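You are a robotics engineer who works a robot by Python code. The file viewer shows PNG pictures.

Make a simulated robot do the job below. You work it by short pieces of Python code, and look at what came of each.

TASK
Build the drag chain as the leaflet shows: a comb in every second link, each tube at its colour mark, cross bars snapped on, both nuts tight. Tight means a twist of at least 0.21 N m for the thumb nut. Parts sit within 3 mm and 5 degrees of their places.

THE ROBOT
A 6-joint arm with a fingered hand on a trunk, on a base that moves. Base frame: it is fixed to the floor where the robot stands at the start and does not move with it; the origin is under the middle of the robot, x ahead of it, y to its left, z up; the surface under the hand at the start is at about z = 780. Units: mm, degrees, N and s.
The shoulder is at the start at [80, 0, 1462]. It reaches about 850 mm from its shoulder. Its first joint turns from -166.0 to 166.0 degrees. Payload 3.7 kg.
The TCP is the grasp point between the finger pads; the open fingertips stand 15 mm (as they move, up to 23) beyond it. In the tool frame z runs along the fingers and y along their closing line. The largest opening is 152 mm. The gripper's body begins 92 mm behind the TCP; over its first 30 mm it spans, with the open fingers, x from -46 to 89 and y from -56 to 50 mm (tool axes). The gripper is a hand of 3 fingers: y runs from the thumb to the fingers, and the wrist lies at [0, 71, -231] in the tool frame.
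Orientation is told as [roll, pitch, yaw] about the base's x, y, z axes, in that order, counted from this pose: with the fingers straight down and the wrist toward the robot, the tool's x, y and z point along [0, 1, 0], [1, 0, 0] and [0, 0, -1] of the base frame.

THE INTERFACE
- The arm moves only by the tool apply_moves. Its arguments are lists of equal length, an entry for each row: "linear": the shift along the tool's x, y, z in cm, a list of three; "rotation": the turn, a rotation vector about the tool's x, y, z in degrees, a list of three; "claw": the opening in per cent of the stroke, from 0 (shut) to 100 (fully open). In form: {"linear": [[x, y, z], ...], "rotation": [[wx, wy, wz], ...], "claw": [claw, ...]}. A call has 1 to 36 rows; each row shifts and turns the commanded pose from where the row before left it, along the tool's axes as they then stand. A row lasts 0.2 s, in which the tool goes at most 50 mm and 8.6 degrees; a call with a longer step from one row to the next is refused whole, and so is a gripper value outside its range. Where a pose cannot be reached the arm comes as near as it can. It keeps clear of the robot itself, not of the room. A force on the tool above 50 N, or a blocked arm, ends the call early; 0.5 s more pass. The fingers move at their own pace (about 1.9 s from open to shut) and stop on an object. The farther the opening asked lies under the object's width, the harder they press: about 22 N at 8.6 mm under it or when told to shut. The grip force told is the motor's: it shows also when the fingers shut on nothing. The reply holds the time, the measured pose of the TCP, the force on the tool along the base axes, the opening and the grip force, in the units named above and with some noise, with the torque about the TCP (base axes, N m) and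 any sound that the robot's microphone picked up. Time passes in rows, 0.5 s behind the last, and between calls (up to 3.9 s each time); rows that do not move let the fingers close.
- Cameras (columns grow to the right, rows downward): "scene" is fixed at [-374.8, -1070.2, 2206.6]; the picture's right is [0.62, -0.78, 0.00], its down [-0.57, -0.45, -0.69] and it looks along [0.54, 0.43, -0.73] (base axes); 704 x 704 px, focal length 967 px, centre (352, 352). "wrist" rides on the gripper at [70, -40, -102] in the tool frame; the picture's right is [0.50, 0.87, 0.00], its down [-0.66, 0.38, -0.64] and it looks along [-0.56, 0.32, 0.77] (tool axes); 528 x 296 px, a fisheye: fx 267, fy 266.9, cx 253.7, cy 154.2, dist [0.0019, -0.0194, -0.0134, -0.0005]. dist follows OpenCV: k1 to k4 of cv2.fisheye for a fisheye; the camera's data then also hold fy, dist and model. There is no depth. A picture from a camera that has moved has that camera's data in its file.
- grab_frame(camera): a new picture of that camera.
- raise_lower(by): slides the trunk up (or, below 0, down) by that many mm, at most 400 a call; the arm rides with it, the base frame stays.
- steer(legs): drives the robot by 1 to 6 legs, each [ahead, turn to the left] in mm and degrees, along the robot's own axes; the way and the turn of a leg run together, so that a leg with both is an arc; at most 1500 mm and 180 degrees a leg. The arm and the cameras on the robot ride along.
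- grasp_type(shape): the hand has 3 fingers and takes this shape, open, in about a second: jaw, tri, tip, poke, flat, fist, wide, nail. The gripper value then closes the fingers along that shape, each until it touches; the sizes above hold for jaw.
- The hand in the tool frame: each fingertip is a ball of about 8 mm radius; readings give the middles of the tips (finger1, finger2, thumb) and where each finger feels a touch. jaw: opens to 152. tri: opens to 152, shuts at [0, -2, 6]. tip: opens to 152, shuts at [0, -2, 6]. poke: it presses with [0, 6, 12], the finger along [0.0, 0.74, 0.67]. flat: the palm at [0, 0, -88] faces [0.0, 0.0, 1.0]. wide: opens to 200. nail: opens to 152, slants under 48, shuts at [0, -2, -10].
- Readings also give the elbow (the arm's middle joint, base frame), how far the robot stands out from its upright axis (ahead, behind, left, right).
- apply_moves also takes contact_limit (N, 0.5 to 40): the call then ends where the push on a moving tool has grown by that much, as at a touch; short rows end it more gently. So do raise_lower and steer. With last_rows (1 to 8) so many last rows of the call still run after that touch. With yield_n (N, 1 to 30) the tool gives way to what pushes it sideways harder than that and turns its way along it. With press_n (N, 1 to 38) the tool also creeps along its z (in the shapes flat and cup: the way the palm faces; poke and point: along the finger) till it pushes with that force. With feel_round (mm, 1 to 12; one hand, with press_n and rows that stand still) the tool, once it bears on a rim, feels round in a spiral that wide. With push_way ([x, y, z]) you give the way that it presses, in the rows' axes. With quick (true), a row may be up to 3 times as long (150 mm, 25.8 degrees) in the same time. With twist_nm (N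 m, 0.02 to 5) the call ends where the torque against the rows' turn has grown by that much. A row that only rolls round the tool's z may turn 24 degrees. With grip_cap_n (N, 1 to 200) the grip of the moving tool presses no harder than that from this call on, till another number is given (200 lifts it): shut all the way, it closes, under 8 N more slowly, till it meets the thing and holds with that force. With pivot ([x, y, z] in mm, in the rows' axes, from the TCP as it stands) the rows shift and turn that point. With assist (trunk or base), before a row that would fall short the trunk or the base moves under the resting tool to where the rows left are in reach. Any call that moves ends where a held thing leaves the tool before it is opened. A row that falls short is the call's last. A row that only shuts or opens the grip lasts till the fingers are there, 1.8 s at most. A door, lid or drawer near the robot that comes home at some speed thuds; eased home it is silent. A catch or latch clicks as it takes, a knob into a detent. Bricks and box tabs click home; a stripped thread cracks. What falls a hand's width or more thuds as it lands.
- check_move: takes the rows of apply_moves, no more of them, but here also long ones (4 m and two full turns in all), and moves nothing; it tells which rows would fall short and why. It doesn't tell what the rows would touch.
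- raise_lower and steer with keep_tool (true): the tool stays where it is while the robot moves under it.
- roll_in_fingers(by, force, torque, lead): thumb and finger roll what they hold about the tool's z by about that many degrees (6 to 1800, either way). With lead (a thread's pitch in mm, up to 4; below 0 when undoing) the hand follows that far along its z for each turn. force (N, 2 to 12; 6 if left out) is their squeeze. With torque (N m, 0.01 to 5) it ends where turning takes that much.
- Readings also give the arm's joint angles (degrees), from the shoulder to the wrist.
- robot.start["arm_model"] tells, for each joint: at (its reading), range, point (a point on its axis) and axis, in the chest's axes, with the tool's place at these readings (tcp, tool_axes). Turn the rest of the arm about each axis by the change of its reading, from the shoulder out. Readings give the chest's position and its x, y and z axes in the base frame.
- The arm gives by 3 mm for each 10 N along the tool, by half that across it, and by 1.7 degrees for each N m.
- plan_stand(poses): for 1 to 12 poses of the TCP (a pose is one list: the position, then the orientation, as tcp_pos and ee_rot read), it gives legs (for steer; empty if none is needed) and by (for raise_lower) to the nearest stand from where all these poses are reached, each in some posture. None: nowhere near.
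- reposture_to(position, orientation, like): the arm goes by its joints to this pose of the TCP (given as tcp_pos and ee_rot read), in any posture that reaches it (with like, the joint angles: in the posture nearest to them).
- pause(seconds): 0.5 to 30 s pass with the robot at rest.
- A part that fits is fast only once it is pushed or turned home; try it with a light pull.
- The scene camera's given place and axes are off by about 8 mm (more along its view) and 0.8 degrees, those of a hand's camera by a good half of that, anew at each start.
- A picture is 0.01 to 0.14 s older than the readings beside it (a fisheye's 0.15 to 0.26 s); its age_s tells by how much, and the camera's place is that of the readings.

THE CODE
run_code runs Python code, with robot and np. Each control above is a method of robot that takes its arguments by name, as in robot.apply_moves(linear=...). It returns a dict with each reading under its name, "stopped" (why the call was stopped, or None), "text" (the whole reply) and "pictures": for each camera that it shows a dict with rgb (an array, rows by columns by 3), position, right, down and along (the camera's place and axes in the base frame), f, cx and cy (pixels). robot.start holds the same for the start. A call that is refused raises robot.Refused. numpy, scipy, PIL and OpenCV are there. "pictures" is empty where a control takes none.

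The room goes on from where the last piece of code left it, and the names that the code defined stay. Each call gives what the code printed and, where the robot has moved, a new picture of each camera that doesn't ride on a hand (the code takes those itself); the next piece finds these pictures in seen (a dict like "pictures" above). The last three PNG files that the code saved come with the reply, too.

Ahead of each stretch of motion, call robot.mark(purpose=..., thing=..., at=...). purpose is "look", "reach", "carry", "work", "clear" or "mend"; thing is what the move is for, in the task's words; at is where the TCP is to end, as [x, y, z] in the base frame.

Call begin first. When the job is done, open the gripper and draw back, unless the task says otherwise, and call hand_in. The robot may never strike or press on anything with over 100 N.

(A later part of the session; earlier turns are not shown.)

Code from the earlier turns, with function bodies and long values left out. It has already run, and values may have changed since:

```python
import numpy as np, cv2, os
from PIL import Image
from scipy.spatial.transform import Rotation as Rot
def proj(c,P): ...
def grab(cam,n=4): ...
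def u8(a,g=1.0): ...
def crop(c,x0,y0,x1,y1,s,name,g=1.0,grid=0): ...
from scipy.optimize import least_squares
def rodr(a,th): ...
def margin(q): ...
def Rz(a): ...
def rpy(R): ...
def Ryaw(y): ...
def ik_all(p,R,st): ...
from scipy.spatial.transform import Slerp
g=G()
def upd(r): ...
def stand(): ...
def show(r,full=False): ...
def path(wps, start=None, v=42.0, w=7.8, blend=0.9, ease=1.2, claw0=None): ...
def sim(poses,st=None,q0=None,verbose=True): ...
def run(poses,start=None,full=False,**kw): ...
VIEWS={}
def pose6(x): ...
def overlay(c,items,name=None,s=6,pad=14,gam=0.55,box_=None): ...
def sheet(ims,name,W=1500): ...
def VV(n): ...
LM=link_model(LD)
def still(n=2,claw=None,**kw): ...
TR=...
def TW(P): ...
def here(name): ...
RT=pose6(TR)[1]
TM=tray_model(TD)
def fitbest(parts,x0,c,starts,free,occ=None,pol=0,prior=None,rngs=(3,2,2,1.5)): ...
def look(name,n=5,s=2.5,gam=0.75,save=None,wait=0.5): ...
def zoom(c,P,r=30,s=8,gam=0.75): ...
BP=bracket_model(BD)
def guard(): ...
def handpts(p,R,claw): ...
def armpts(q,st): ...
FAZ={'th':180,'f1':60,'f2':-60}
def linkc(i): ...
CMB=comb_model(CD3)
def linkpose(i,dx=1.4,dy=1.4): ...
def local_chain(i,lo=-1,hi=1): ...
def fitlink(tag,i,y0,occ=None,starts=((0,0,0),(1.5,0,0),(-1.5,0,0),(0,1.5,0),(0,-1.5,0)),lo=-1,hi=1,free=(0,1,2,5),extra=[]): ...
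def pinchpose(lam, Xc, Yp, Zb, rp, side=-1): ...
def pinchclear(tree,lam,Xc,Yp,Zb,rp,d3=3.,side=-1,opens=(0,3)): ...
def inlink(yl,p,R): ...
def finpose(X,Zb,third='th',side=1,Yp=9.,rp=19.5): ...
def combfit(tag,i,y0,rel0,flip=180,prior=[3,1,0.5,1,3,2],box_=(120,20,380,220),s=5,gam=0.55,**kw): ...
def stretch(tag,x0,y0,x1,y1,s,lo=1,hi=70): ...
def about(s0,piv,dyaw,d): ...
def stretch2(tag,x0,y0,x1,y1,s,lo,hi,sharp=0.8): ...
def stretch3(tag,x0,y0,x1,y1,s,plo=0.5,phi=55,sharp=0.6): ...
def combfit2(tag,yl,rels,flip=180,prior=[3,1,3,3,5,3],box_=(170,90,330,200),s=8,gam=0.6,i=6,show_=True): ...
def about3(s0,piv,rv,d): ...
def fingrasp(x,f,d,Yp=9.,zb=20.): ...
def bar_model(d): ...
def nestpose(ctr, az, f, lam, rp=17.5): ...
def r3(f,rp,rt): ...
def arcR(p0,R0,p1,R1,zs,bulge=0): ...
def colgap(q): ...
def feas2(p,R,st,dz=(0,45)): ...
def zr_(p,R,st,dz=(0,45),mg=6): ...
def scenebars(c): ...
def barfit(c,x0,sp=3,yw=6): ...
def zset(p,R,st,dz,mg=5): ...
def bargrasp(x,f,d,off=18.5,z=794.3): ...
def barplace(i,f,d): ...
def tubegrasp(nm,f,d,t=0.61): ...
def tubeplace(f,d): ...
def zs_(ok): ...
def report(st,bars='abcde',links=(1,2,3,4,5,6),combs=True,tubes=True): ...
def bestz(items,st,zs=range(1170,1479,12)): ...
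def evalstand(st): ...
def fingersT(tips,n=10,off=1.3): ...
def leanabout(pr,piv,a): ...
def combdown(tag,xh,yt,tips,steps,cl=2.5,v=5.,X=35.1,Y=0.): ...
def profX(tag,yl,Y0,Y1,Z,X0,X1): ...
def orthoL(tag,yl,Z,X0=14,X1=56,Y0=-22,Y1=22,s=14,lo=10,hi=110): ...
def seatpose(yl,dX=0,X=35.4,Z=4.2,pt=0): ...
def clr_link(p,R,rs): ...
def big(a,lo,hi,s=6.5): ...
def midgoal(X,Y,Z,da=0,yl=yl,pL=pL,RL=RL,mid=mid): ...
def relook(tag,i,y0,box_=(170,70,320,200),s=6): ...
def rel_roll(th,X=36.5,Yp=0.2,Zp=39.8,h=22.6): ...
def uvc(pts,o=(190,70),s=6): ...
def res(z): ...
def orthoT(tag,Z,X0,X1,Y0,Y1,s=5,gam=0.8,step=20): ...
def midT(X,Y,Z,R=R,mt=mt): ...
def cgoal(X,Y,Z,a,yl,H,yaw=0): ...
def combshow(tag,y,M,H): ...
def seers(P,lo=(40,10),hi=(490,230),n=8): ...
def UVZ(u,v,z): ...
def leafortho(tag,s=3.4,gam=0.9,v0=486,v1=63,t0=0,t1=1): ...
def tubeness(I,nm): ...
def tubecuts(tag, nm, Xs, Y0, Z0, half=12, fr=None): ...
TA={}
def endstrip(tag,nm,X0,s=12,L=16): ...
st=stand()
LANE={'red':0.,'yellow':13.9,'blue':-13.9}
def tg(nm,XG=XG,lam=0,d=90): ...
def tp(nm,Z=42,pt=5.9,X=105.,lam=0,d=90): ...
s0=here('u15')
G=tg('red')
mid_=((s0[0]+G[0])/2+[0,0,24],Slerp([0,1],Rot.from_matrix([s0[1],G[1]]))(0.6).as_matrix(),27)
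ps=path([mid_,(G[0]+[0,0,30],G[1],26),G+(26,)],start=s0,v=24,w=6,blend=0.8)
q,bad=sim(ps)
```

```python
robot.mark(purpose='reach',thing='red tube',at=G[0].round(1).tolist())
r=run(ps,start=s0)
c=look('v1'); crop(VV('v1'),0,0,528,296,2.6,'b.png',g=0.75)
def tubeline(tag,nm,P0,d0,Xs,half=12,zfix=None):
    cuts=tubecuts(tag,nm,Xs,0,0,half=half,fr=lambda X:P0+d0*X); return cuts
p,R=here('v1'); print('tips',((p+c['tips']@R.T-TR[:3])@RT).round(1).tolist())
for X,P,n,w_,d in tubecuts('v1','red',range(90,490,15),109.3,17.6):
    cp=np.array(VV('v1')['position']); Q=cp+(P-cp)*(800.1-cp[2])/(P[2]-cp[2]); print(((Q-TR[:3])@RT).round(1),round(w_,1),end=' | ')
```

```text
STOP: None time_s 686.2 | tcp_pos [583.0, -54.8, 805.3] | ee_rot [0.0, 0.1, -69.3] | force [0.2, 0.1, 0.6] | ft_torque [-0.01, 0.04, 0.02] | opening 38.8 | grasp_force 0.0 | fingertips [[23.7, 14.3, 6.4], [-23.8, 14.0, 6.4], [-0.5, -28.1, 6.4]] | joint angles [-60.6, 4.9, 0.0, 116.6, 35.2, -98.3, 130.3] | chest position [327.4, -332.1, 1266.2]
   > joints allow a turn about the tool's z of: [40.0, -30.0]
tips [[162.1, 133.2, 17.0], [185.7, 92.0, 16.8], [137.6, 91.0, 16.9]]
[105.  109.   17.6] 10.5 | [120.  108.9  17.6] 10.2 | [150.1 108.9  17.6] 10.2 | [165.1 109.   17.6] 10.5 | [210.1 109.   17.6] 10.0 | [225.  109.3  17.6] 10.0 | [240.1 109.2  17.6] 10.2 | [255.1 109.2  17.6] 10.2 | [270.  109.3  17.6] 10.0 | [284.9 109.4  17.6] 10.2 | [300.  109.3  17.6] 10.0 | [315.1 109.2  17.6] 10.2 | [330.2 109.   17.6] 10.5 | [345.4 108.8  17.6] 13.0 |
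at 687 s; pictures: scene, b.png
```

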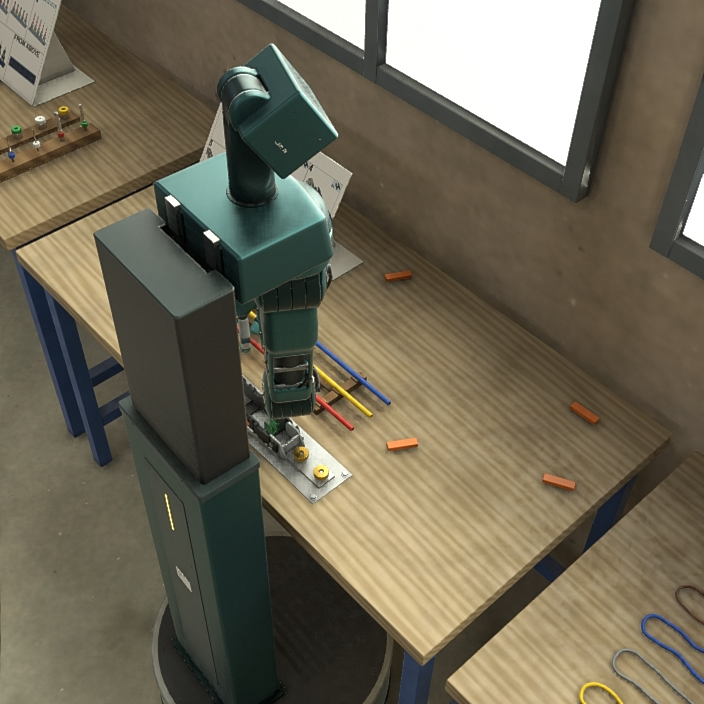

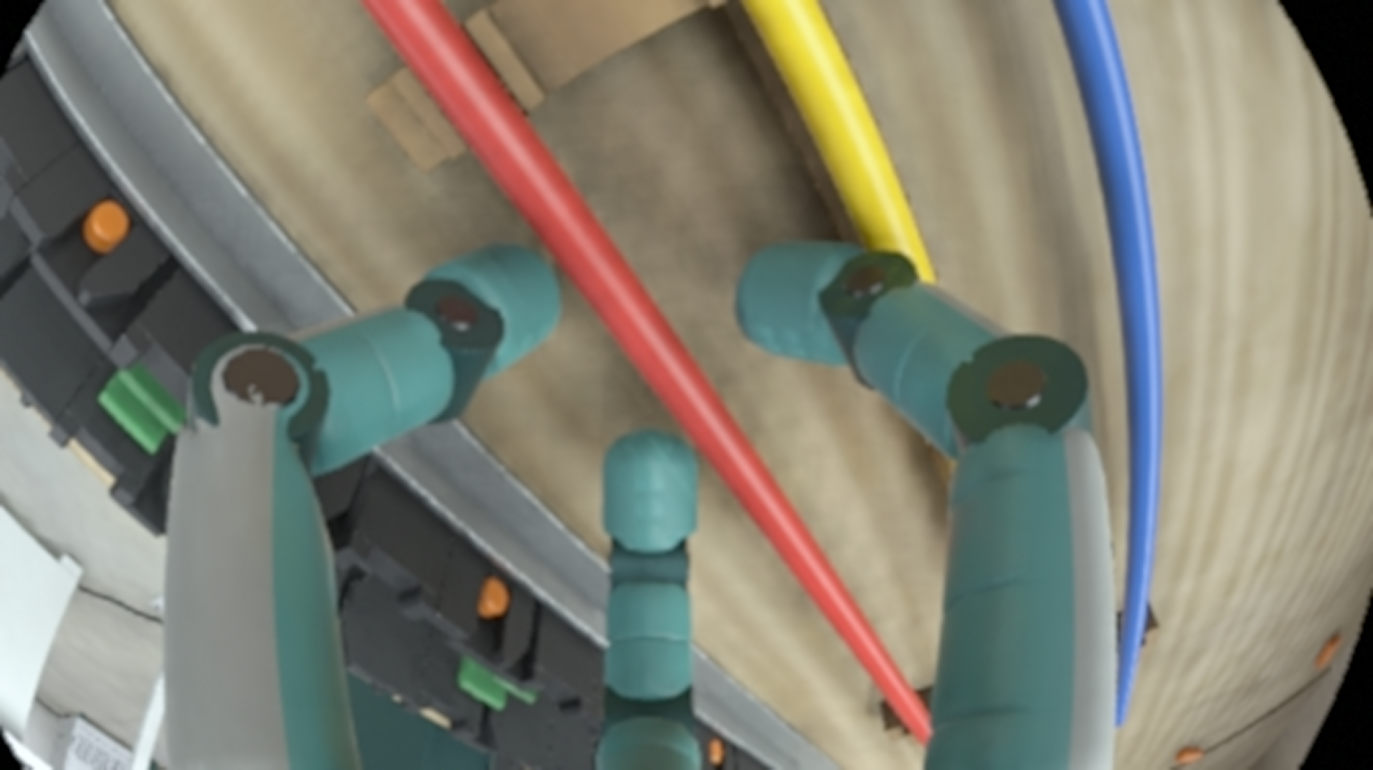

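```python
show(still(1,claw=5,grip_cap_n=10))
c=look('v2'); crop(VV('v2'),0,0,528,296,2.6,'b.png',g=0.75)
def tuberep(tag,nm,Y0,Zf,Xs=range(90,490,15)):
    p,R=here(tag); c=VIEWS[tag]; print('tips',((p+c['tips']@R.T-TR[:3])@RT).round(1).tolist(),'r',np.hypot(*c['tips'][:,:2].T).round(1),'F',g.last.get('mean force'),'T',g.last['ft_torque'],'grip',g.last['grasp_force'],g.last.get('touch'))
    cp=np.array(VV(tag)['position']); out=[]
    for X,P,n,w_,d in tubecuts(tag,nm,Xs,0,0,fr=lambda X:TW([X,Y0,Zf(X)])):
        Q=cp+(P-cp)*(782.5+Zf(X)-cp[2])/(P[2]-cp[2]); out.append(np.r_[(Q-TR[:3])@RT,w_])
    out=np.array(out); print(' | '.join('%.0f: %.1f w%.1f'%(o[0],o[1],o[3]) for o in out)); return out
o=tuberep('v2','red',109.3,lambda X:17.6)
```

```text
STOP: None time_s 687.8 | tcp_pos [583.2, -54.7, 805.6] | ee_rot [0.1, 0.0, -69.3] | force [0.6, 0.7, -0.6] | ft_torque [-0.02, 0.04, -0.02] | opening 14.3 | grasp_force 8.9 | fingertips [[14.2, 7.9, 6.4], [-8.1, 5.3, 4.4], [-0.2, -10.5, 4.3]] | joint angles [-60.6, 4.9, 0.0, 116.7, 35.1, -98.3, 130.3] | chest position [327.6, -332.1, 1266.2]
   > mean force: [-0.21, -0.04, -0.15]
   > touch: [[8.9, 5.2, 4.0], [-3.7, 8.3, 3.0], [4.3, -6.0, 3.3]]
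   > joints allow a turn about the tool's z of: [40.0, -30.0]
tips [[161.4, 121.8, 17.0], [169.7, 100.9, 20.9], [152.7, 101.0, 20.8]] r [16.2  9.3 10.1] F [0.27, 0.06, 0.1] T [-0.01, 0.02, 0.0] grip 10.1 [[8.9, 4.5, 4.3], [-2.7, 7.5, 2.8], [4.5, -5.7, 2.9]]
105: 110.1 w11.5 | 120: 110.2 w10.8 | 135: 110.1 w11.0 | 210: 110.2 w10.2 | 225: 110.1 w10.5 | 240: 110.1 w10.5 | 255: 110.1 w10.5 | 270: 110.1 w10.5 | 285: 110.1 w10.5 | 300: 110.0 w10.2
at 688 s; pictures: scene, b.png
```

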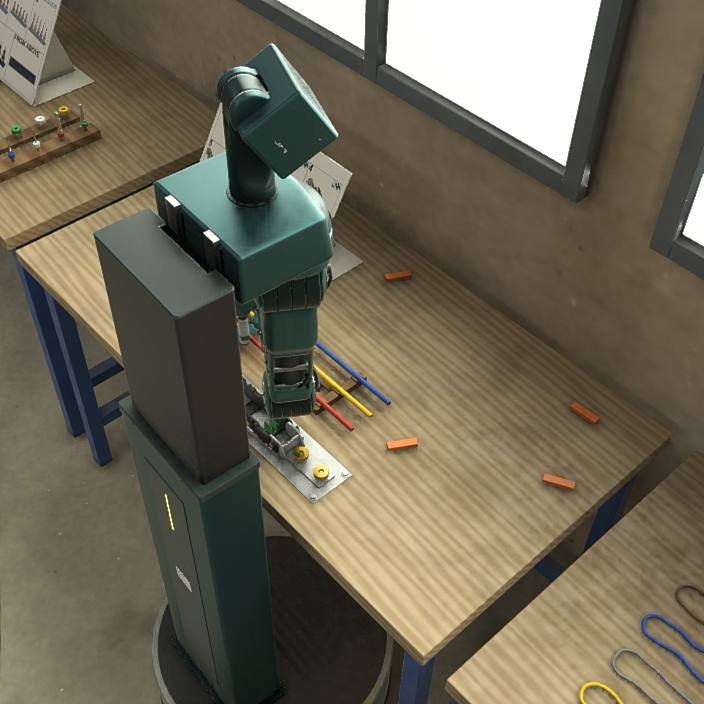

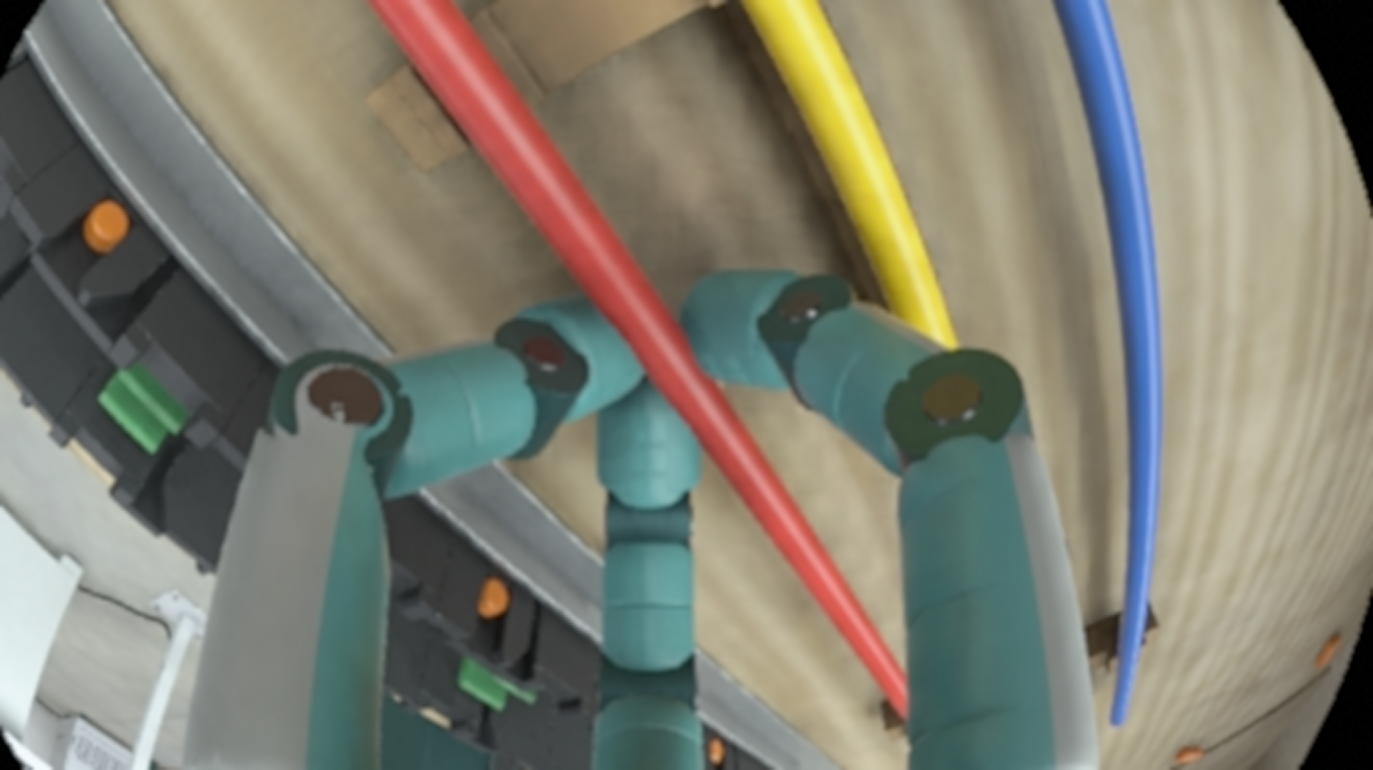

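```python
VIEWS['Sv2']=grab('scene',5)
s0=here('v2')
robot.mark(purpose='carry',thing='red tube',at=tp('red')[0].round(1).tolist())
ps=path([(s0[0]+[0,0,34],s0[1])],start=s0,v=12); r=run(ps,start=s0)
c=look('v3'); VIEWS['Sv3']=grab('scene',5); crop(VV('v3'),0,0,528,296,2.6,'b.png',g=0.75)
o=tuberep('v3','red',109.3,lambda X:55.)
P=TW([440,109,30]); sheet([zoom(VV(k),P,r=45,s=7) for k in ('Sv2','Sv3')],'a.png')
```

```text
STOP: None time_s 689.7 | tcp_pos [583.8, -55.1, 838.2] | ee_rot [0.1, 0.1, -69.2] | force [-0.5, -0.4, 0.1] | ft_torque [-0.02, -0.01, -0.01] | opening 13.2 | grasp_force 10.2 | fingertips [[14.2, 7.9, 6.4], [-8.0, 4.4, 2.1], [0.5, -8.2, 3.0]] | joint angles [-60.4, 7.5, 0.0, 121.4, 36.1, -104.4, 134.5] | chest position [327.5, -332.1, 1266.2]
   > touch: [[8.7, 4.8, 3.0], [-2.9, 7.2, 3.2], [3.5, -5.2, 1.8]]
   > joints allow a turn about the tool's z of: [40.0, -20.0]
tips [[162.6, 122.0, 50.8], [170.8, 101.0, 55.1], [155.6, 102.0, 54.2]] r [16.2  9.1  8.2] F [-0.21, 0.09, 0.08] T [0.0, 0.01, 0.0] grip 10.3 [[8.8, 4.9, 3.5], [-2.8, 7.2, 2.8], [3.5, -3.9, 2.1]]
105: 110.2 w10.8 | 120: 110.6 w10.5 | 135: 111.0 w10.2 | 209: 112.6 w9.8 | 223: 113.0 w9.5 | 238: 113.5 w9.5 | 253: 113.8 w9.5 | 267: 114.0 w9.5 | 282: 114.6 w9.5
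at 690 s; pictures: scene, b.png, a.png
```

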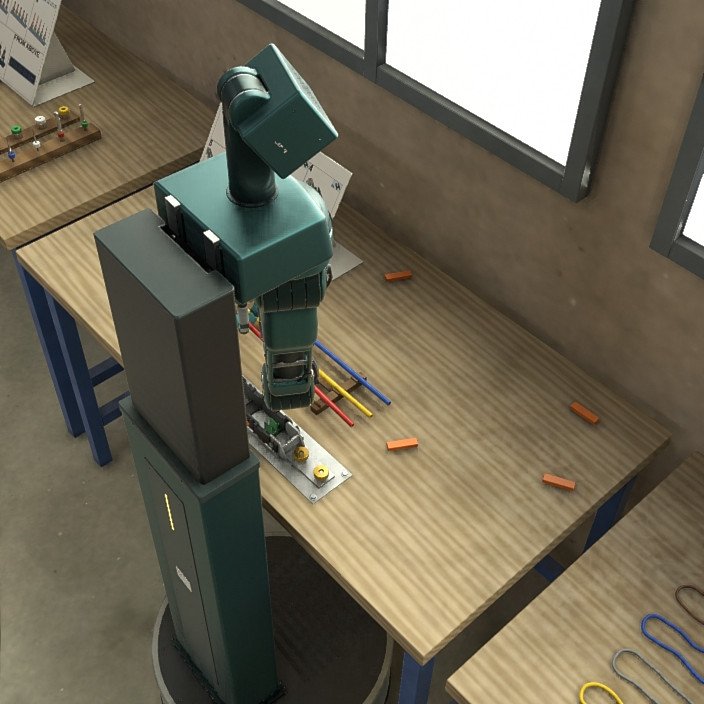

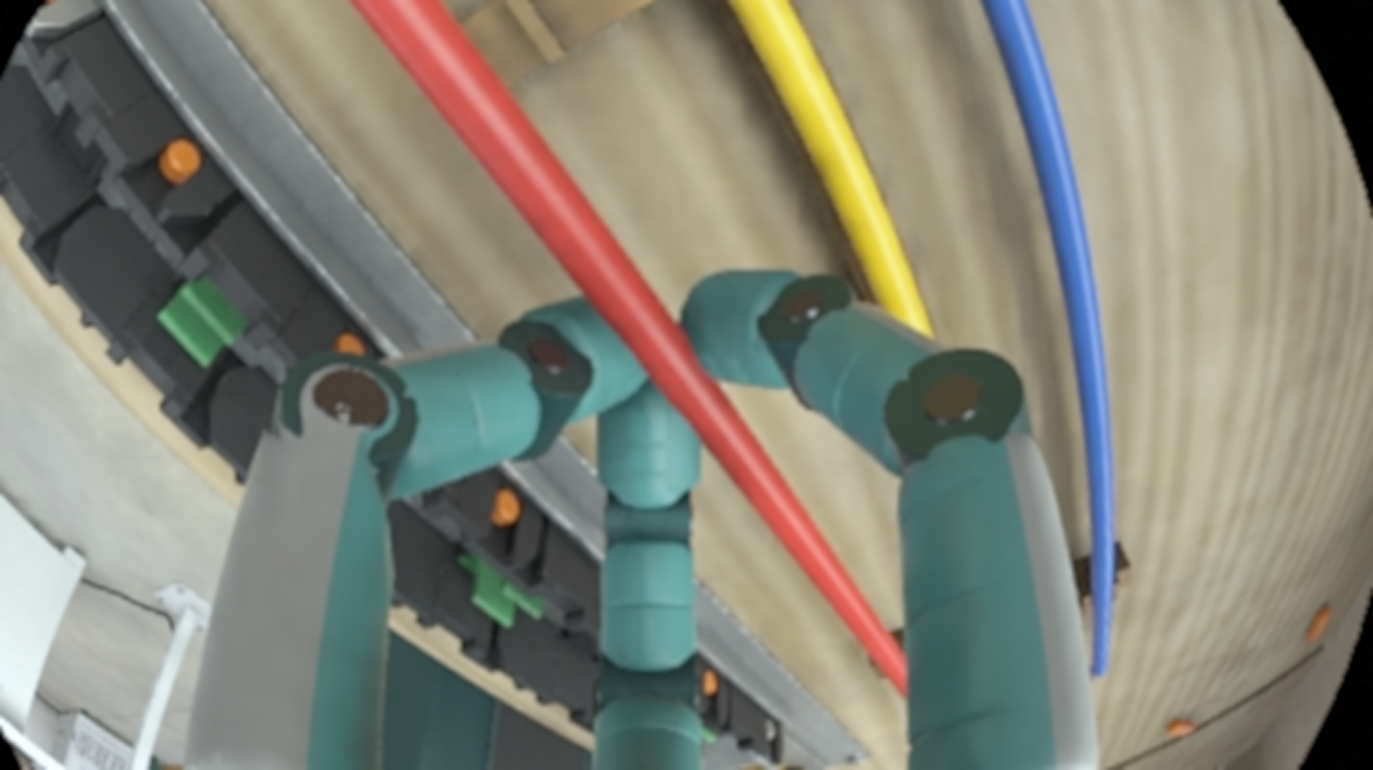

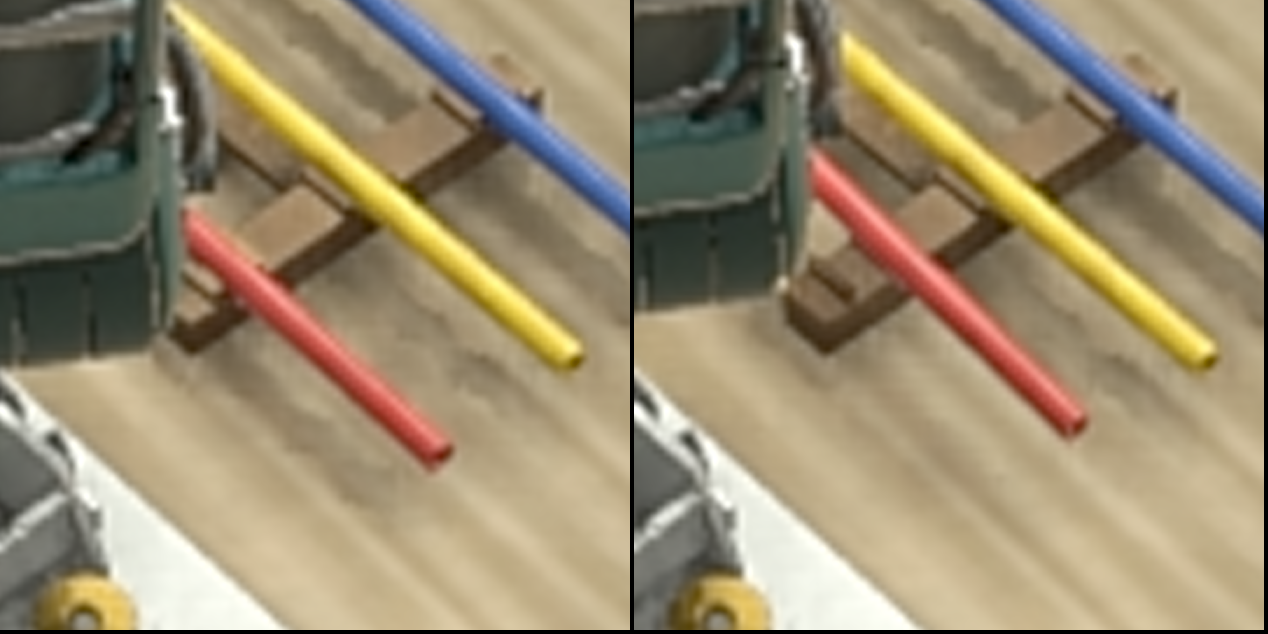

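```python
def scene_end(tag,nm,P0):
    # centre line and end of a tube in the scene picture
    c=VV(tag); T=tubeness(c['rgb'],nm); u0,v0=proj(c,P0); y0,x0=int(v0)-34,int(u0)-34; Tt=T[y0:y0+56,x0:x0+56].copy()
    from scipy.ndimage import label
    lab,n=label(Tt>0.25); k=np.argmax([(lab==i+1).sum() for i in range(n)])+1; m=cv2.dilate((lab==k).astype(np.uint8),np.ones((3,3)))>0; Tt*=m
    v,u=np.nonzero(m); w=Tt[v,u]; mu=np.array([u@w,v@w])/w.sum(); C=np.cov(np.array([u,v]),aweights=w); d=np.linalg.eigh(C)[1][:,1]; d*=np.sign(d[0])
    s=(np.c_[u,v]-mu)@d; e=s[w>0.4*w.max()].max(); sel=(s>e-22)&(s<e-3); mu=np.array([u[sel]@w[sel],v[sel]@w[sel]])/w[sel].sum(); s=(np.c_[u,v]-mu)@d
    dens=w[(s>-6)&(s<4)].sum()/10; e=4+w[s>=4].sum()/dens
    return mu+d*e+[x0,y0],np.degrees(np.arctan2(d[1],d[0]))
upd(robot.pause(seconds=1.0)); VIEWS['Sv3b']=grab('scene',5)
for k in ('Sc','Sv2','Sv3','Sv3b'): print(k,scene_end(k,'red',TW([491,112,20])))
c=VV('Sv3'); P=TW([491.3,109.7,17.5]); J=np.array([proj(c,P+RT[:,i])-proj(c,P) for i in range(3)]).T; print(proj(c,P),J.round(3))
e0=scene_end('Sc','red',P)[0]
for k in ('Sv2','Sv3','Sv3b'):
    e=scene_end(k,'red',P)[0]-e0
    for dYe in (1,9.5): print(k,dYe,np.linalg.solve(J[:,[0,2]],e-J[:,1]*dYe).round(1))
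```

```text
Sc (array([352.4, 429. ]), np.float64(42.03401046770359))
Sv2 (array([352.3, 429.4]), np.float64(42.220104377172404))
Sv3 (array([352.6, 424.7]), np.float64(43.46533691739553))
Sv3b (array([352.3, 427.7]), np.float64(44.79145779572494))
[352.1 428.7] [[ 0.4  0.4  0. ]
 [ 0.3 -0.3 -0.3]]
Sv2 1 [-1.3 -3.2]
Sv2 9.5 [-10.4 -18.6]
Sv3 1 [-0.7 11.4]
Sv3 9.5 [-9.8 -4. ]
Sv3b 1 [-1.5  1.6]
Sv3b 9.5 [-10.6 -13.9]
at 691 s; pictures: scene
```

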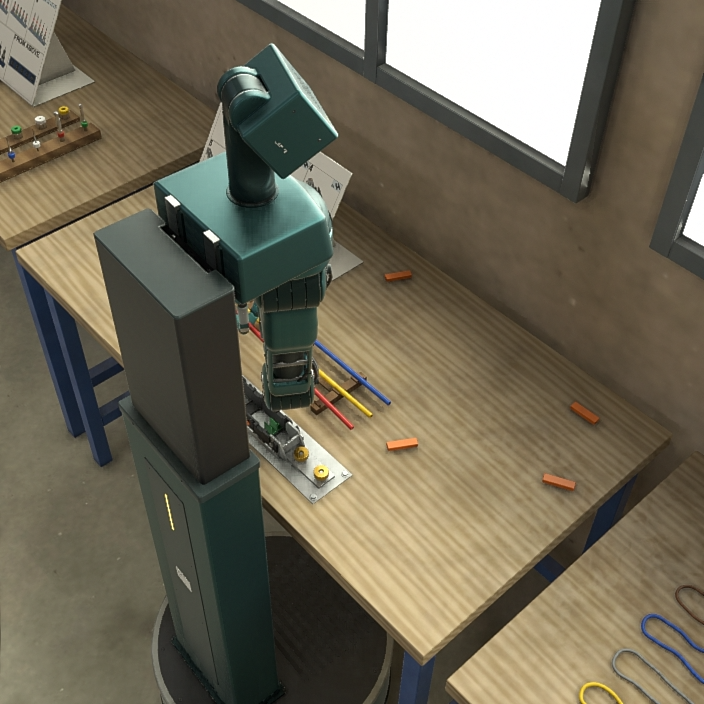

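```python
c=look('v4',wait=0); VIEWS['Sv4']=grab('scene',5)
def tubefit(tag,nm,x0,Xg,stag=None,Xs=None,half=9,verbose=True,dref=None):
    # straight tube: Y and Z at Xg, and both slopes; from the middle line and the width in the hand picture, and the end in the scene picture
    c=VV(tag); cp=(np.array(c['position'])-TR[:3])@RT; x=np.array(x0,float); Xs=Xs if Xs is not None else np.arange(Xg-70,Xg+300,6)
    for it in range(3):
        cuts=tubecuts(tag,nm,Xs,0,0,half=half+(3 if it==0 else 0),fr=lambda X:TW([X,x[0]+x[2]*(X-Xg),x[1]+x[3]*(X-Xg)]))
        X=np.array([k[0] for k in cuts]); Pl=np.array([(k[1]-TR[:3])@RT for k in cuts]); N=np.array([k[2]@RT for k in cuts]); wd=np.array([k[3] for k in cuts]); d0=np.hypot(*(Pl[:,1:]-cp[1:]).T)
        def f(y):
            Q=np.c_[X,y[0]+y[2]*(X-Xg),y[1]+y[3]*(X-Xg)]; d=np.hypot(*(Q[:,1:]-cp[1:]).T)
            r=[((Q-Pl)*N).sum(1)/0.25,(wd*d/d0-10.15)/0.25*np.exp(-((X-cp[0])/200)**2)]
            if stag is not None: r.append(stag(y))
            return np.concatenate(r)
        s=least_squares(f,x,loss='cauchy',x_scale=[1,1,0.01,0.01]); x=s.x
    if verbose: print('tube at X=%.0f: Y %.1f Z %.1f yaw %.2f pitch %.2f n %d cam'%(Xg,x[0],x[1],np.degrees(x[2]),-np.degrees(x[3]),len(X)),cp.round(),'X range',X.min(),X.max())
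    return x
for k,x0 in (('v1',[109,17.6,0,0]),('v2',[110,20,0,0]),('v3',[111,55,0,-0.07]),('v4',[111,55,0,-0.14])): xt=tubefit(k,'red',x0,162)
print(scene_end('Sv4','red',P)[0]-e0)
sheet([zoom(VV(k),TW([440,109,30]),r=45,s=7) for k in ('Sc','Sv4')],'a.png'); crop(VV('v4'),0,0,528,296,2.6,'b.png',g=0.75)
```

```text
tube at X=162: Y 109.8 Z 19.5 yaw -0.19 pitch 0.63 n 37 cam [ 92. 148. 123.] X range 92 344
tube at X=162: Y 112.2 Z 23.5 yaw -0.75 pitch 1.99 n 28 cam [ 92. 148. 123.] X range 92 308
tube at X=162: Y 111.5 Z 54.8 yaw -0.29 pitch 4.39 n 28 cam [ 93. 148. 157.] X range 92 308
tube at X=162: Y 111.4 Z 54.5 yaw -0.30 pitch 5.74 n 29 cam [ 93. 148. 157.] X range 92 314
[-0.2 -1.3]
at 691 s; pictures: a.png, b.png
```

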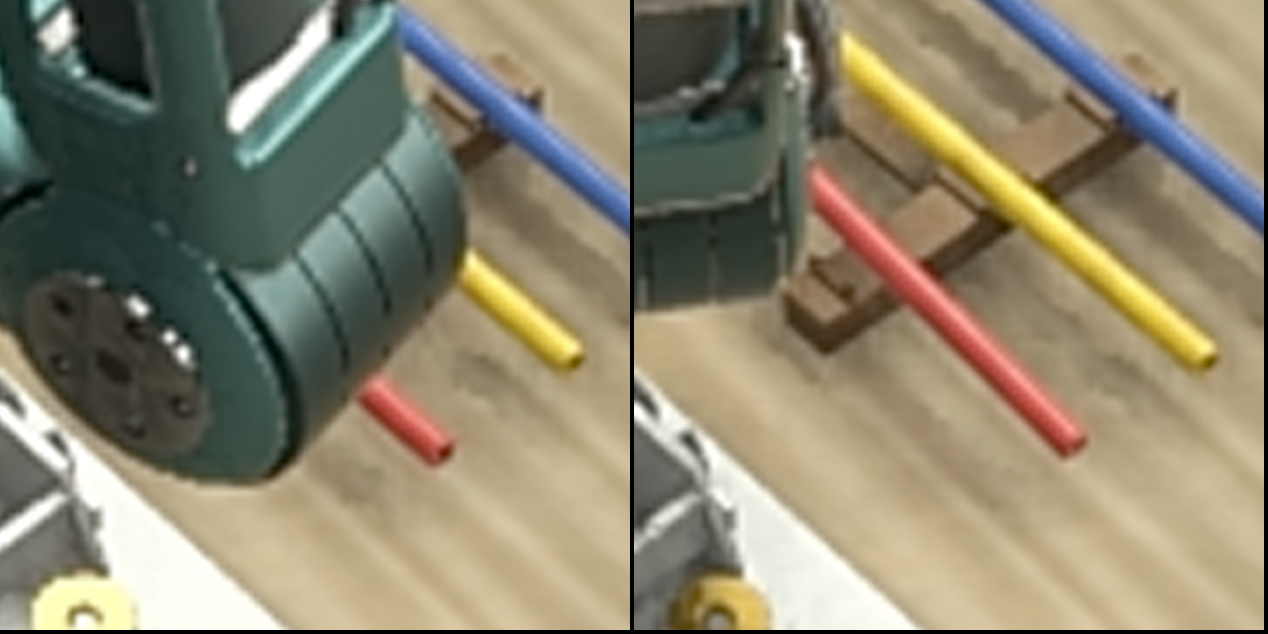

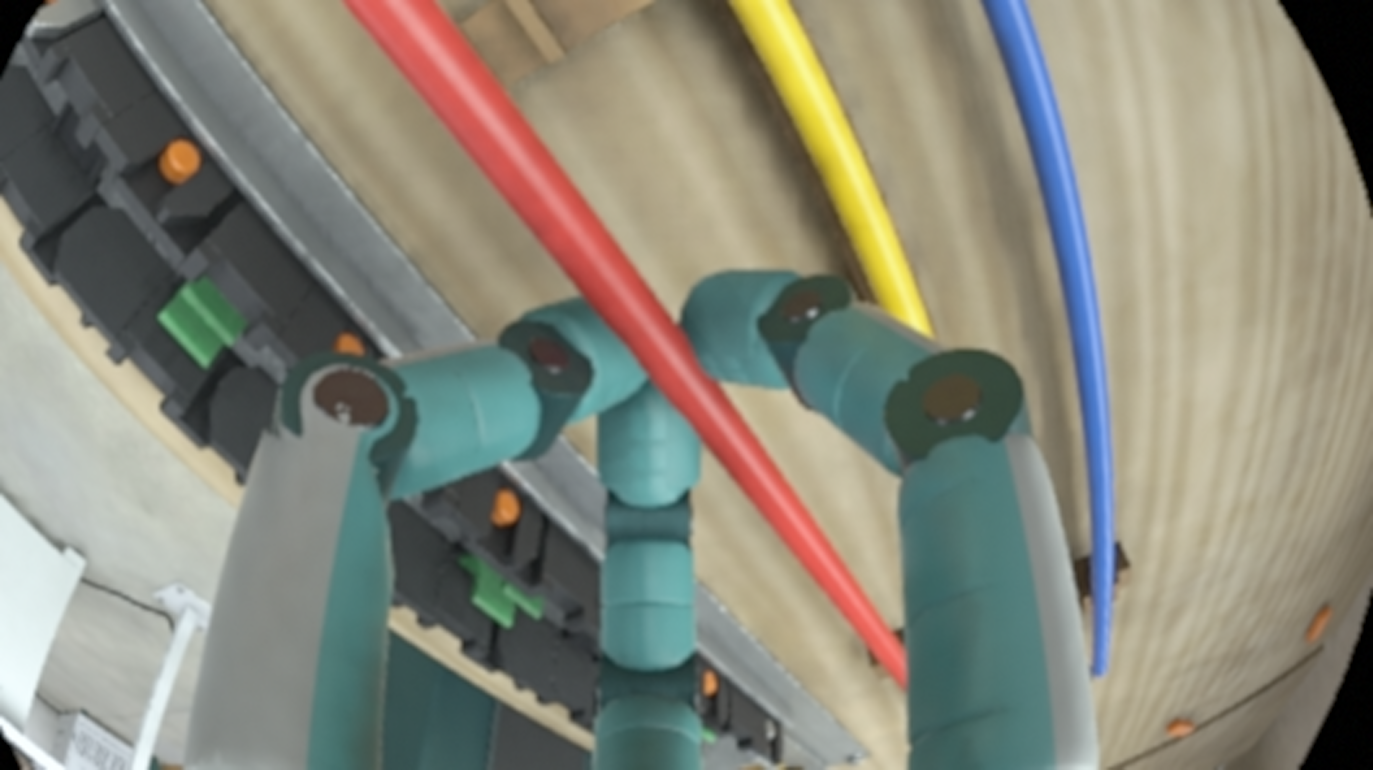

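```python
s0=here('v4'); st=stand(); Pg=TW([162.3,110.9,53.]); hg=s0[1].T@(Pg-s0[0]); R0=s0[1]; print(hg.round(1))
def tq(X,Y,Z,pt=0,yw=0,R0=R0,hg=hg,lam=0):
    R=Rz(yw)@rodr(RT[:,1],np.radians(pt))@rodr(RT[:,0],np.radians(lam))@R0; return TW([X,Y,Z])-R@hg,R
for pose in [tq(162,111,56,-5),tq(160,108,58,-7),tq(135,55,58,-8),tq(105,0,56,-8.5),tq(105,0,42,-6)]:
    q=ik_all(*pose,st)[1]; A,ra=armpts(q,st); print(q.round(),round(margin(q),1),((A[2]-TR[:3])@RT).round(),'low',(A[:,2]-ra).min()-782.5,proj(VV('Sv4'),A[2]).round())
print([ (j['range']) for j in robot.start['arm_model']['joints']] if 'joints' in robot.start['arm_model'] else robot.start['arm_model'])
print(proj(VV('Sv4'),TW([434,0,50])),proj(VV('Sv4'),TW([384,0,29])))
```

```text
[4.8 2.1 4.2]
[ -62.   11.    0.  119.   34. -109.  137.] 6.3 [396.  28. 155.] low 93.20194863496397 [283. 373.]
[ -64.   12.    0.  118.   32. -110.  139.] 4.9 [388.  29. 158.] low 95.71799135183164 [281. 369.]
[ -74.   13.    0.  117.   28. -107.  146.] 8.3 [376.  13. 159.] low 97.26427486947694 [270. 369.]
[ -84.   16.    0.  112.   23. -102.  153.] 12.8 [357.  -4. 164.] low 102.45965239374618 [255. 366.]
[-84.  13.   0. 113.  23. -98. 151.] 17.3 [373.  -6. 159.] low 96.70924127895432 [260. 373.]
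{'at': [60.87, 40.8, 0.0, 57.33, -38.18, -114.72, -72.16], 'range': [[-164.0, 164.0], [-66.0, 124.0], [0.0, 0.0], [2.0, 147.0], [-164.0, 164.0], [-115.0, 55.0], [-172.0, 172.0]], 'point': [[80.0, 0.2, 98.3], [80.0, 0.2, 0.1], [112.6, -58.2, -77.4], [201.5, -217.8, -235.4], [244.3, -294.5, -258.2], [330.0, -448.4, -233.0], [285.0, -448.4, -286.6]], 'axis': [[0.0, -0.0002, -1.0], [-0.8735, -0.4868, 0.0001], [0.0, 0.0, 0.0], [-0.8735, -0.4868, 0.0001], [0.4819, -0.8647, 0.1417], [-0.7292, -0.3062, 0.6119], [-0.6428, -0.0002, -0.7661]], 'slides': [False, False, False, False, False, False, False], 'tcp': [259.3, -448.5, -463.6], 'tool_axes': [[0.0, 1.0, -0.0002], [1.0, 0.0, 0.0], [0.0, -0.0002, -1.0]]}
[286.7 430.1] [270.1 421.5]
at 691 s; pictures: none, as the robot has not moved
```

```python
guard(); print(g.last['time_s'],g.last['tcp_pos'],g.last['ee_rot'],g.claw)
c=look('v5',wait=0); VIEWS['Sv5']=grab('scene',5)
print(here('v5')[0].round(1),np.round(rpy(here('v5')[1]),1))
xt=tubefit('v5','red',[111,55,0,-0.1],162); print(scene_end('Sv5','red',TW([491.3,109.7,17.5]))[0]-e0)
crop(VV('v5'),0,0,528,296,2.6,'b.png',g=0.75)
```

```text
691.2 [583.7, -55.0, 838.0] [0.1, 0.1, -69.3] 5.0
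[584.4 -55.3 839.7] [  0.1   0.  -69.2]
tube at X=162: Y 111.4 Z 54.3 yaw -0.17 pitch 5.36 n 29 cam [ 93. 148. 157.] X range 92 314
[-0.2 -1.3]
at 691 s; pictures: b.png
```

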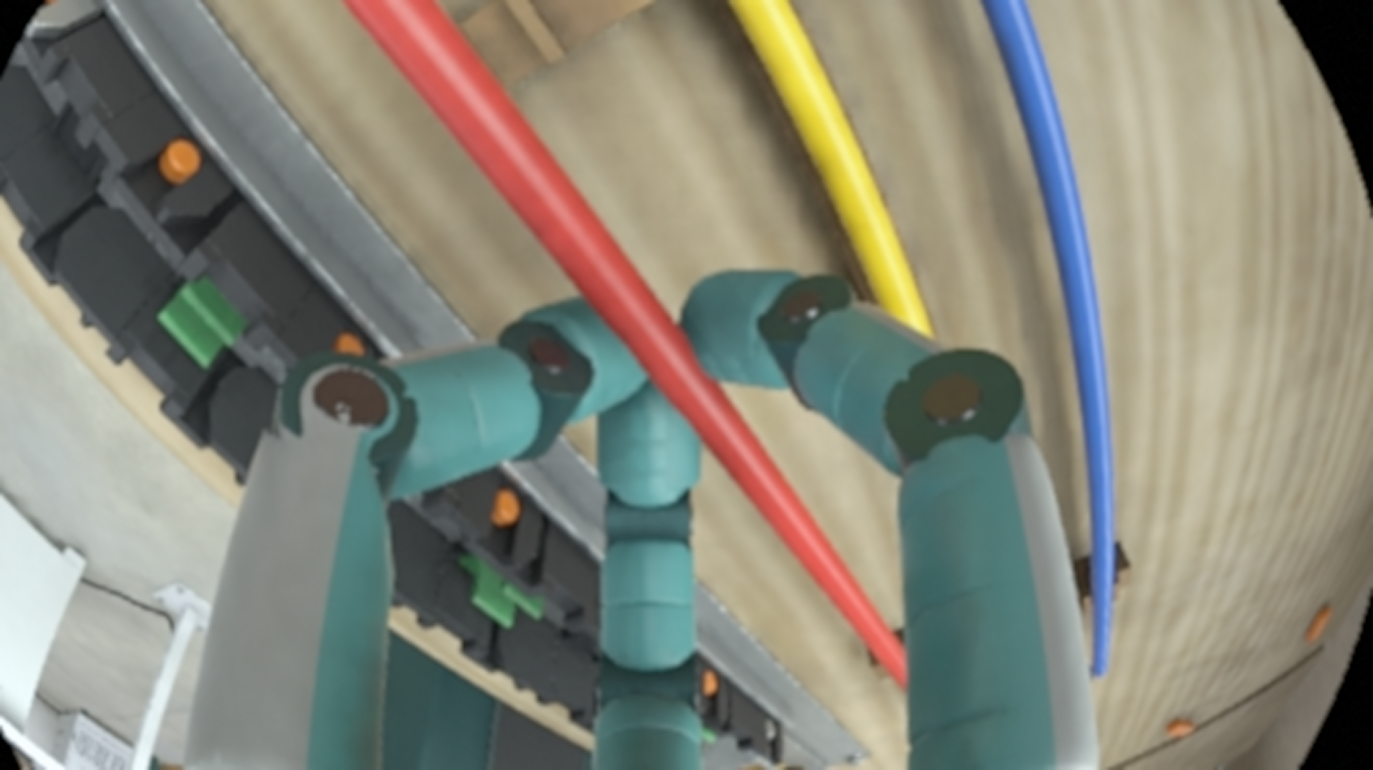

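```python
s0=here('v5'); Pg=TW([162.3,110.9,53.]); R0=s0[1]; hg=R0.T@(Pg-s0[0])
def tq(X,Y,Z,pt=0,yw=0,lam=0):
    R=Rz(yw)@rodr(RT[:,1],np.radians(pt))@rodr(RT[:,0],np.radians(lam))@R0; return TW([X,Y,Z])-R@hg,R
wp=[tq(161,109,56,-5),tq(148,85,57,-7.3),tq(110,10,57,-8.3),tq(105,0.3,56,-8.5)]
ps=path(wp,start=s0,v=24,w=2.6,blend=0.6); q,bad=sim(ps); assert not bad
for i,(p,R,c_) in enumerate(ps):
    ptc=np.degrees(Rot.from_matrix(R@R0.T).as_rotvec()@RT[:,1]); gp=(p+R@hg-TR[:3])@RT; a=5.5+1.2*(0.2*i+0.55)+ptc; print(gp.round(),'%.1f'%ptc,'end Z %.0f'%(gp[2]-329*np.sin(np.radians(a))),end=' | ')
robot.mark(purpose='carry',thing='red tube',at=tq(105,0.3,42,-6)[0].round(1).tolist())
r=run(ps,start=s0)
c=look('v6'); VIEWS['Sv6']=grab('scene',5); crop(VV('v6'),0,0,528,296,2.6,'b.png',g=0.7)
Image.fromarray(zoom(VV('Sv6'),TW([410,0,30]),r=40,s=10)).save('a.png')
xt=tubefit('v6','red',[0.3,56,0,-0.01],105); print(np.hypot(*c['tips'][:,:2].T).round(1),g.last['grasp_force'],g.last.get('touch'))
```

```text
rows 9 margin 7 maxdq 4 leaflet 145 armlow 871 end [-84.0, 16.0, 112.0, 23.0, -102.0, 153.0]  
[162. 111.  54.] -1.0 end Z 24 | [161. 110.  55.] -3.3 end Z 37 | [158. 103.  56.] -5.4 end Z 49 | [148.  85.  57.] -7.0 end Z 58 | [138.  66.  57.] -7.6 end Z 60 | [128.  46.  57.] -7.8 end Z 60 | [119.  27.  57.] -8.1 end Z 60 | [109.   8.  57.] -8.4 end Z 60 | [105.   0.  56.] -8.5 end Z 58 | STOP: None time_s 693.5 | tcp_pos [483.5, 20.9, 844.2] | ee_rot [-4.3, -7.1, -69.3] | force [0.7, -0.2, 1.6] | ft_torque [0.02, 0.0, 0.03] | opening 13.1 | grasp_force 9.9 | fingertips [[14.2, 7.9, 6.4], [-7.9, 3.5, 3.0], [-1.1, -7.7, 2.8]] | joint angles [-84.4, 15.7, 0.0, 112.2, 23.0, -102.0, 153.4] | chest position [327.5, -332.1, 1266.2]
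   > touch: [[8.8, 6.3, 2.6], [-3.0, 5.8, 2.9], [3.3, -3.2, 0.5]]
   > joints allow a turn about the tool's z of: [20.0, -30.0]
tube at X=105: Y 4.1 Z 66.4 yaw 1.30 pitch -0.48 n 21 cam [ 21.  39. 149.] X range 35 215
[14.3  8.6  7.8] 9.6 [[9.0, 6.1, 3.6], [-2.5, 6.5, 2.8], [3.2, -5.4, 1.4]]
at 694 s; pictures: scene, b.png, a.png
```

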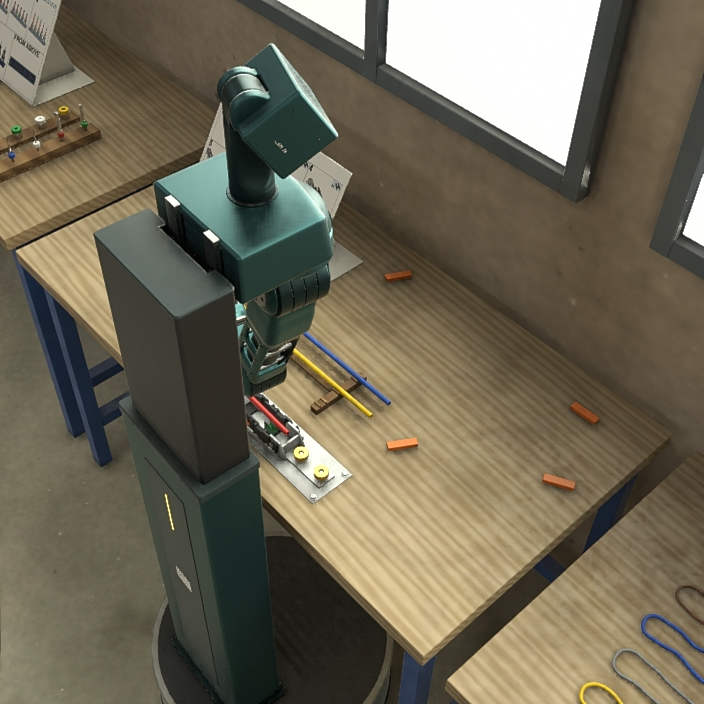

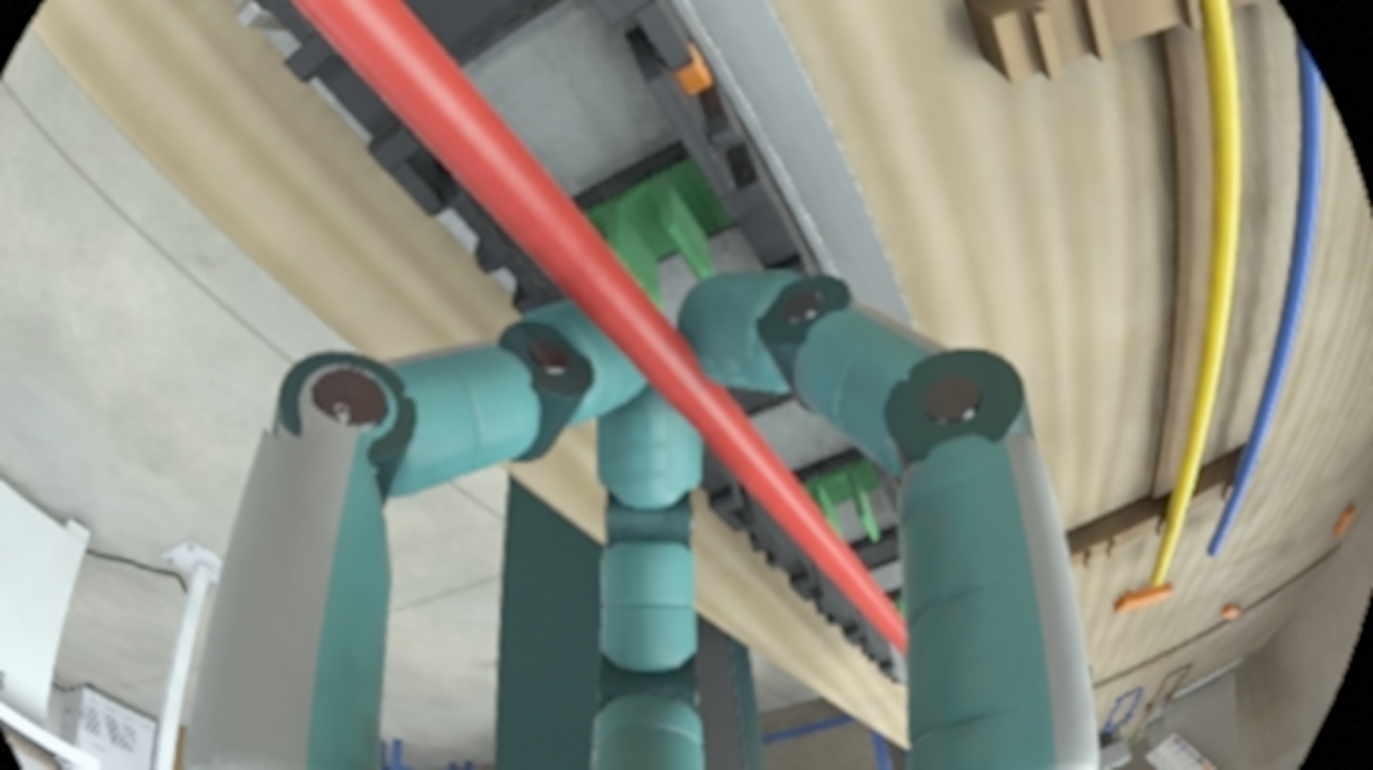

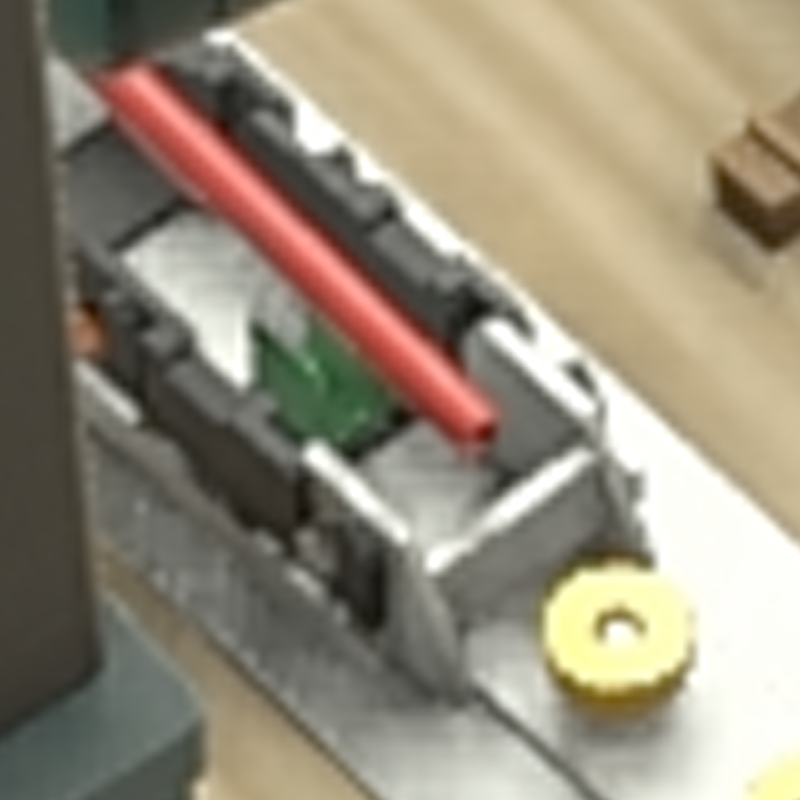

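```python
from scipy.optimize import least_squares
def chainW(lo=5,hi=7):
    out=[]
    for j in range(lo,hi+1):
        if j<=6: out+=[v+[69.7*(j-1)+0.5,0,0] for v in LM]
        else: out+=[v+[69.7*6+0.8,0,0] for v in BP[:6]]
    return out
c=VV('Sc'); c6=VV('Sv6')
ys=[fitbest(chainW(5,7)+[TM[11]],TR+[0,0,-0.5,0,0,0],cc,[[dx,dy] for dx in (-2,0,2) for dy in (-2,0,2)],(0,1),rngs=(2,2,1.5,1.5)) for cc in (VV('Sv2'),VV('Sv5'),c6)]
print([((y_[:3]-TR[:3])@RT).round(2) for y_ in ys])
overlay(c6,[(chainW(5,7)+[TM[11]],pose6(ys[2]))],'a.png',s=10,box_=(240,385,330,475),gam=0.8)
print('tube end px',scene_end('Sv6','red',TW([434,0,50])))
# links seen by the hand camera
y6,M=fitlink('v6',2,linkpose(2,0.5,0.3)+[0,0,-0.5,0,0,0],starts=((0,0,0),(1.5,0,0),(-1.5,0,0),(0,1.5,0),(0,-1.5,0)),lo=-1,hi=3,occ=[np.array([TW([X,Y,Z]) for X in (-50,434) for Y in (-7,7) for Z in (49,63)])])
print(((y6[:3]-TR[:3])@RT).round(2),y6[5]-TR[5])
overlay(VV('v6'),[(M,pose6(y6))]+[(CMB,seatpose(y6,dX)) for dX in (0,139.4,278.8)],'b.png',s=4.5,box_=(100,0,380,290))
```

```text
score 0.339 [1.43, 0.6, 0.0, 0.0, 0.0, 0.0]
  score 0.339 [1.47, 0.64, 0.0, 0.0, 0.0, 0.0]
  score 0.339 [1.46, 0.64, 0.0, 0.0, 0.0, 0.0]
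  score 0.339 [1.46, 0.64, 0.0, 0.0, 0.0, 0.0]
  score 0.348 [1.35, 0.61, 0.0, 0.0, 0.0, 0.0]
  score 0.348 [1.29, 0.62, 0.0, 0.0, 0.0, 0.0]
  score 0.348 [1.21, 0.62, 0.0, 0.0, 0.0, 0.0]
  score 0.348 [1.37, 0.58, 0.0, 0.0, 0.0, 0.0]
  score 0.343 [1.22, 0.72, 0.0, 0.0, 0.0, 0.0]
  score 0.343 [1.35, 0.78, 0.0, 0.0, 0.0, 0.0]
  score 0.343 [1.25, 0.77, 0.0, 0.0, 0.0, 0.0]
  score 0.343 [1.25, 0.74, 0.0, 0.0, 0.0, 0.0]
[array([ 1.4,  0.6, -0.5]), array([ 1.4,  0.6, -0.5]), array([ 1.2,  0.7, -0.5])]
tube end px (array([288. , 432.9]), np.float64(44.75556858797341))
  score 0.381 [0.2, 0.69, 0.18, 0.0, 0.0, -0.3]
  score 0.365 [0.18, 0.67, 0.12, 0.0, 0.0, -0.26]
  score 0.317 [0.2, 0.71, 0.2, 0.0, 0.0, -0.25]
  score 0.281 [0.18, 0.8, 0.42, 0.0, 0.0, -0.51]
[70.4  1.  -0.3] -0.3000294637884906
at 694 s; pictures: a.png, b.png
```

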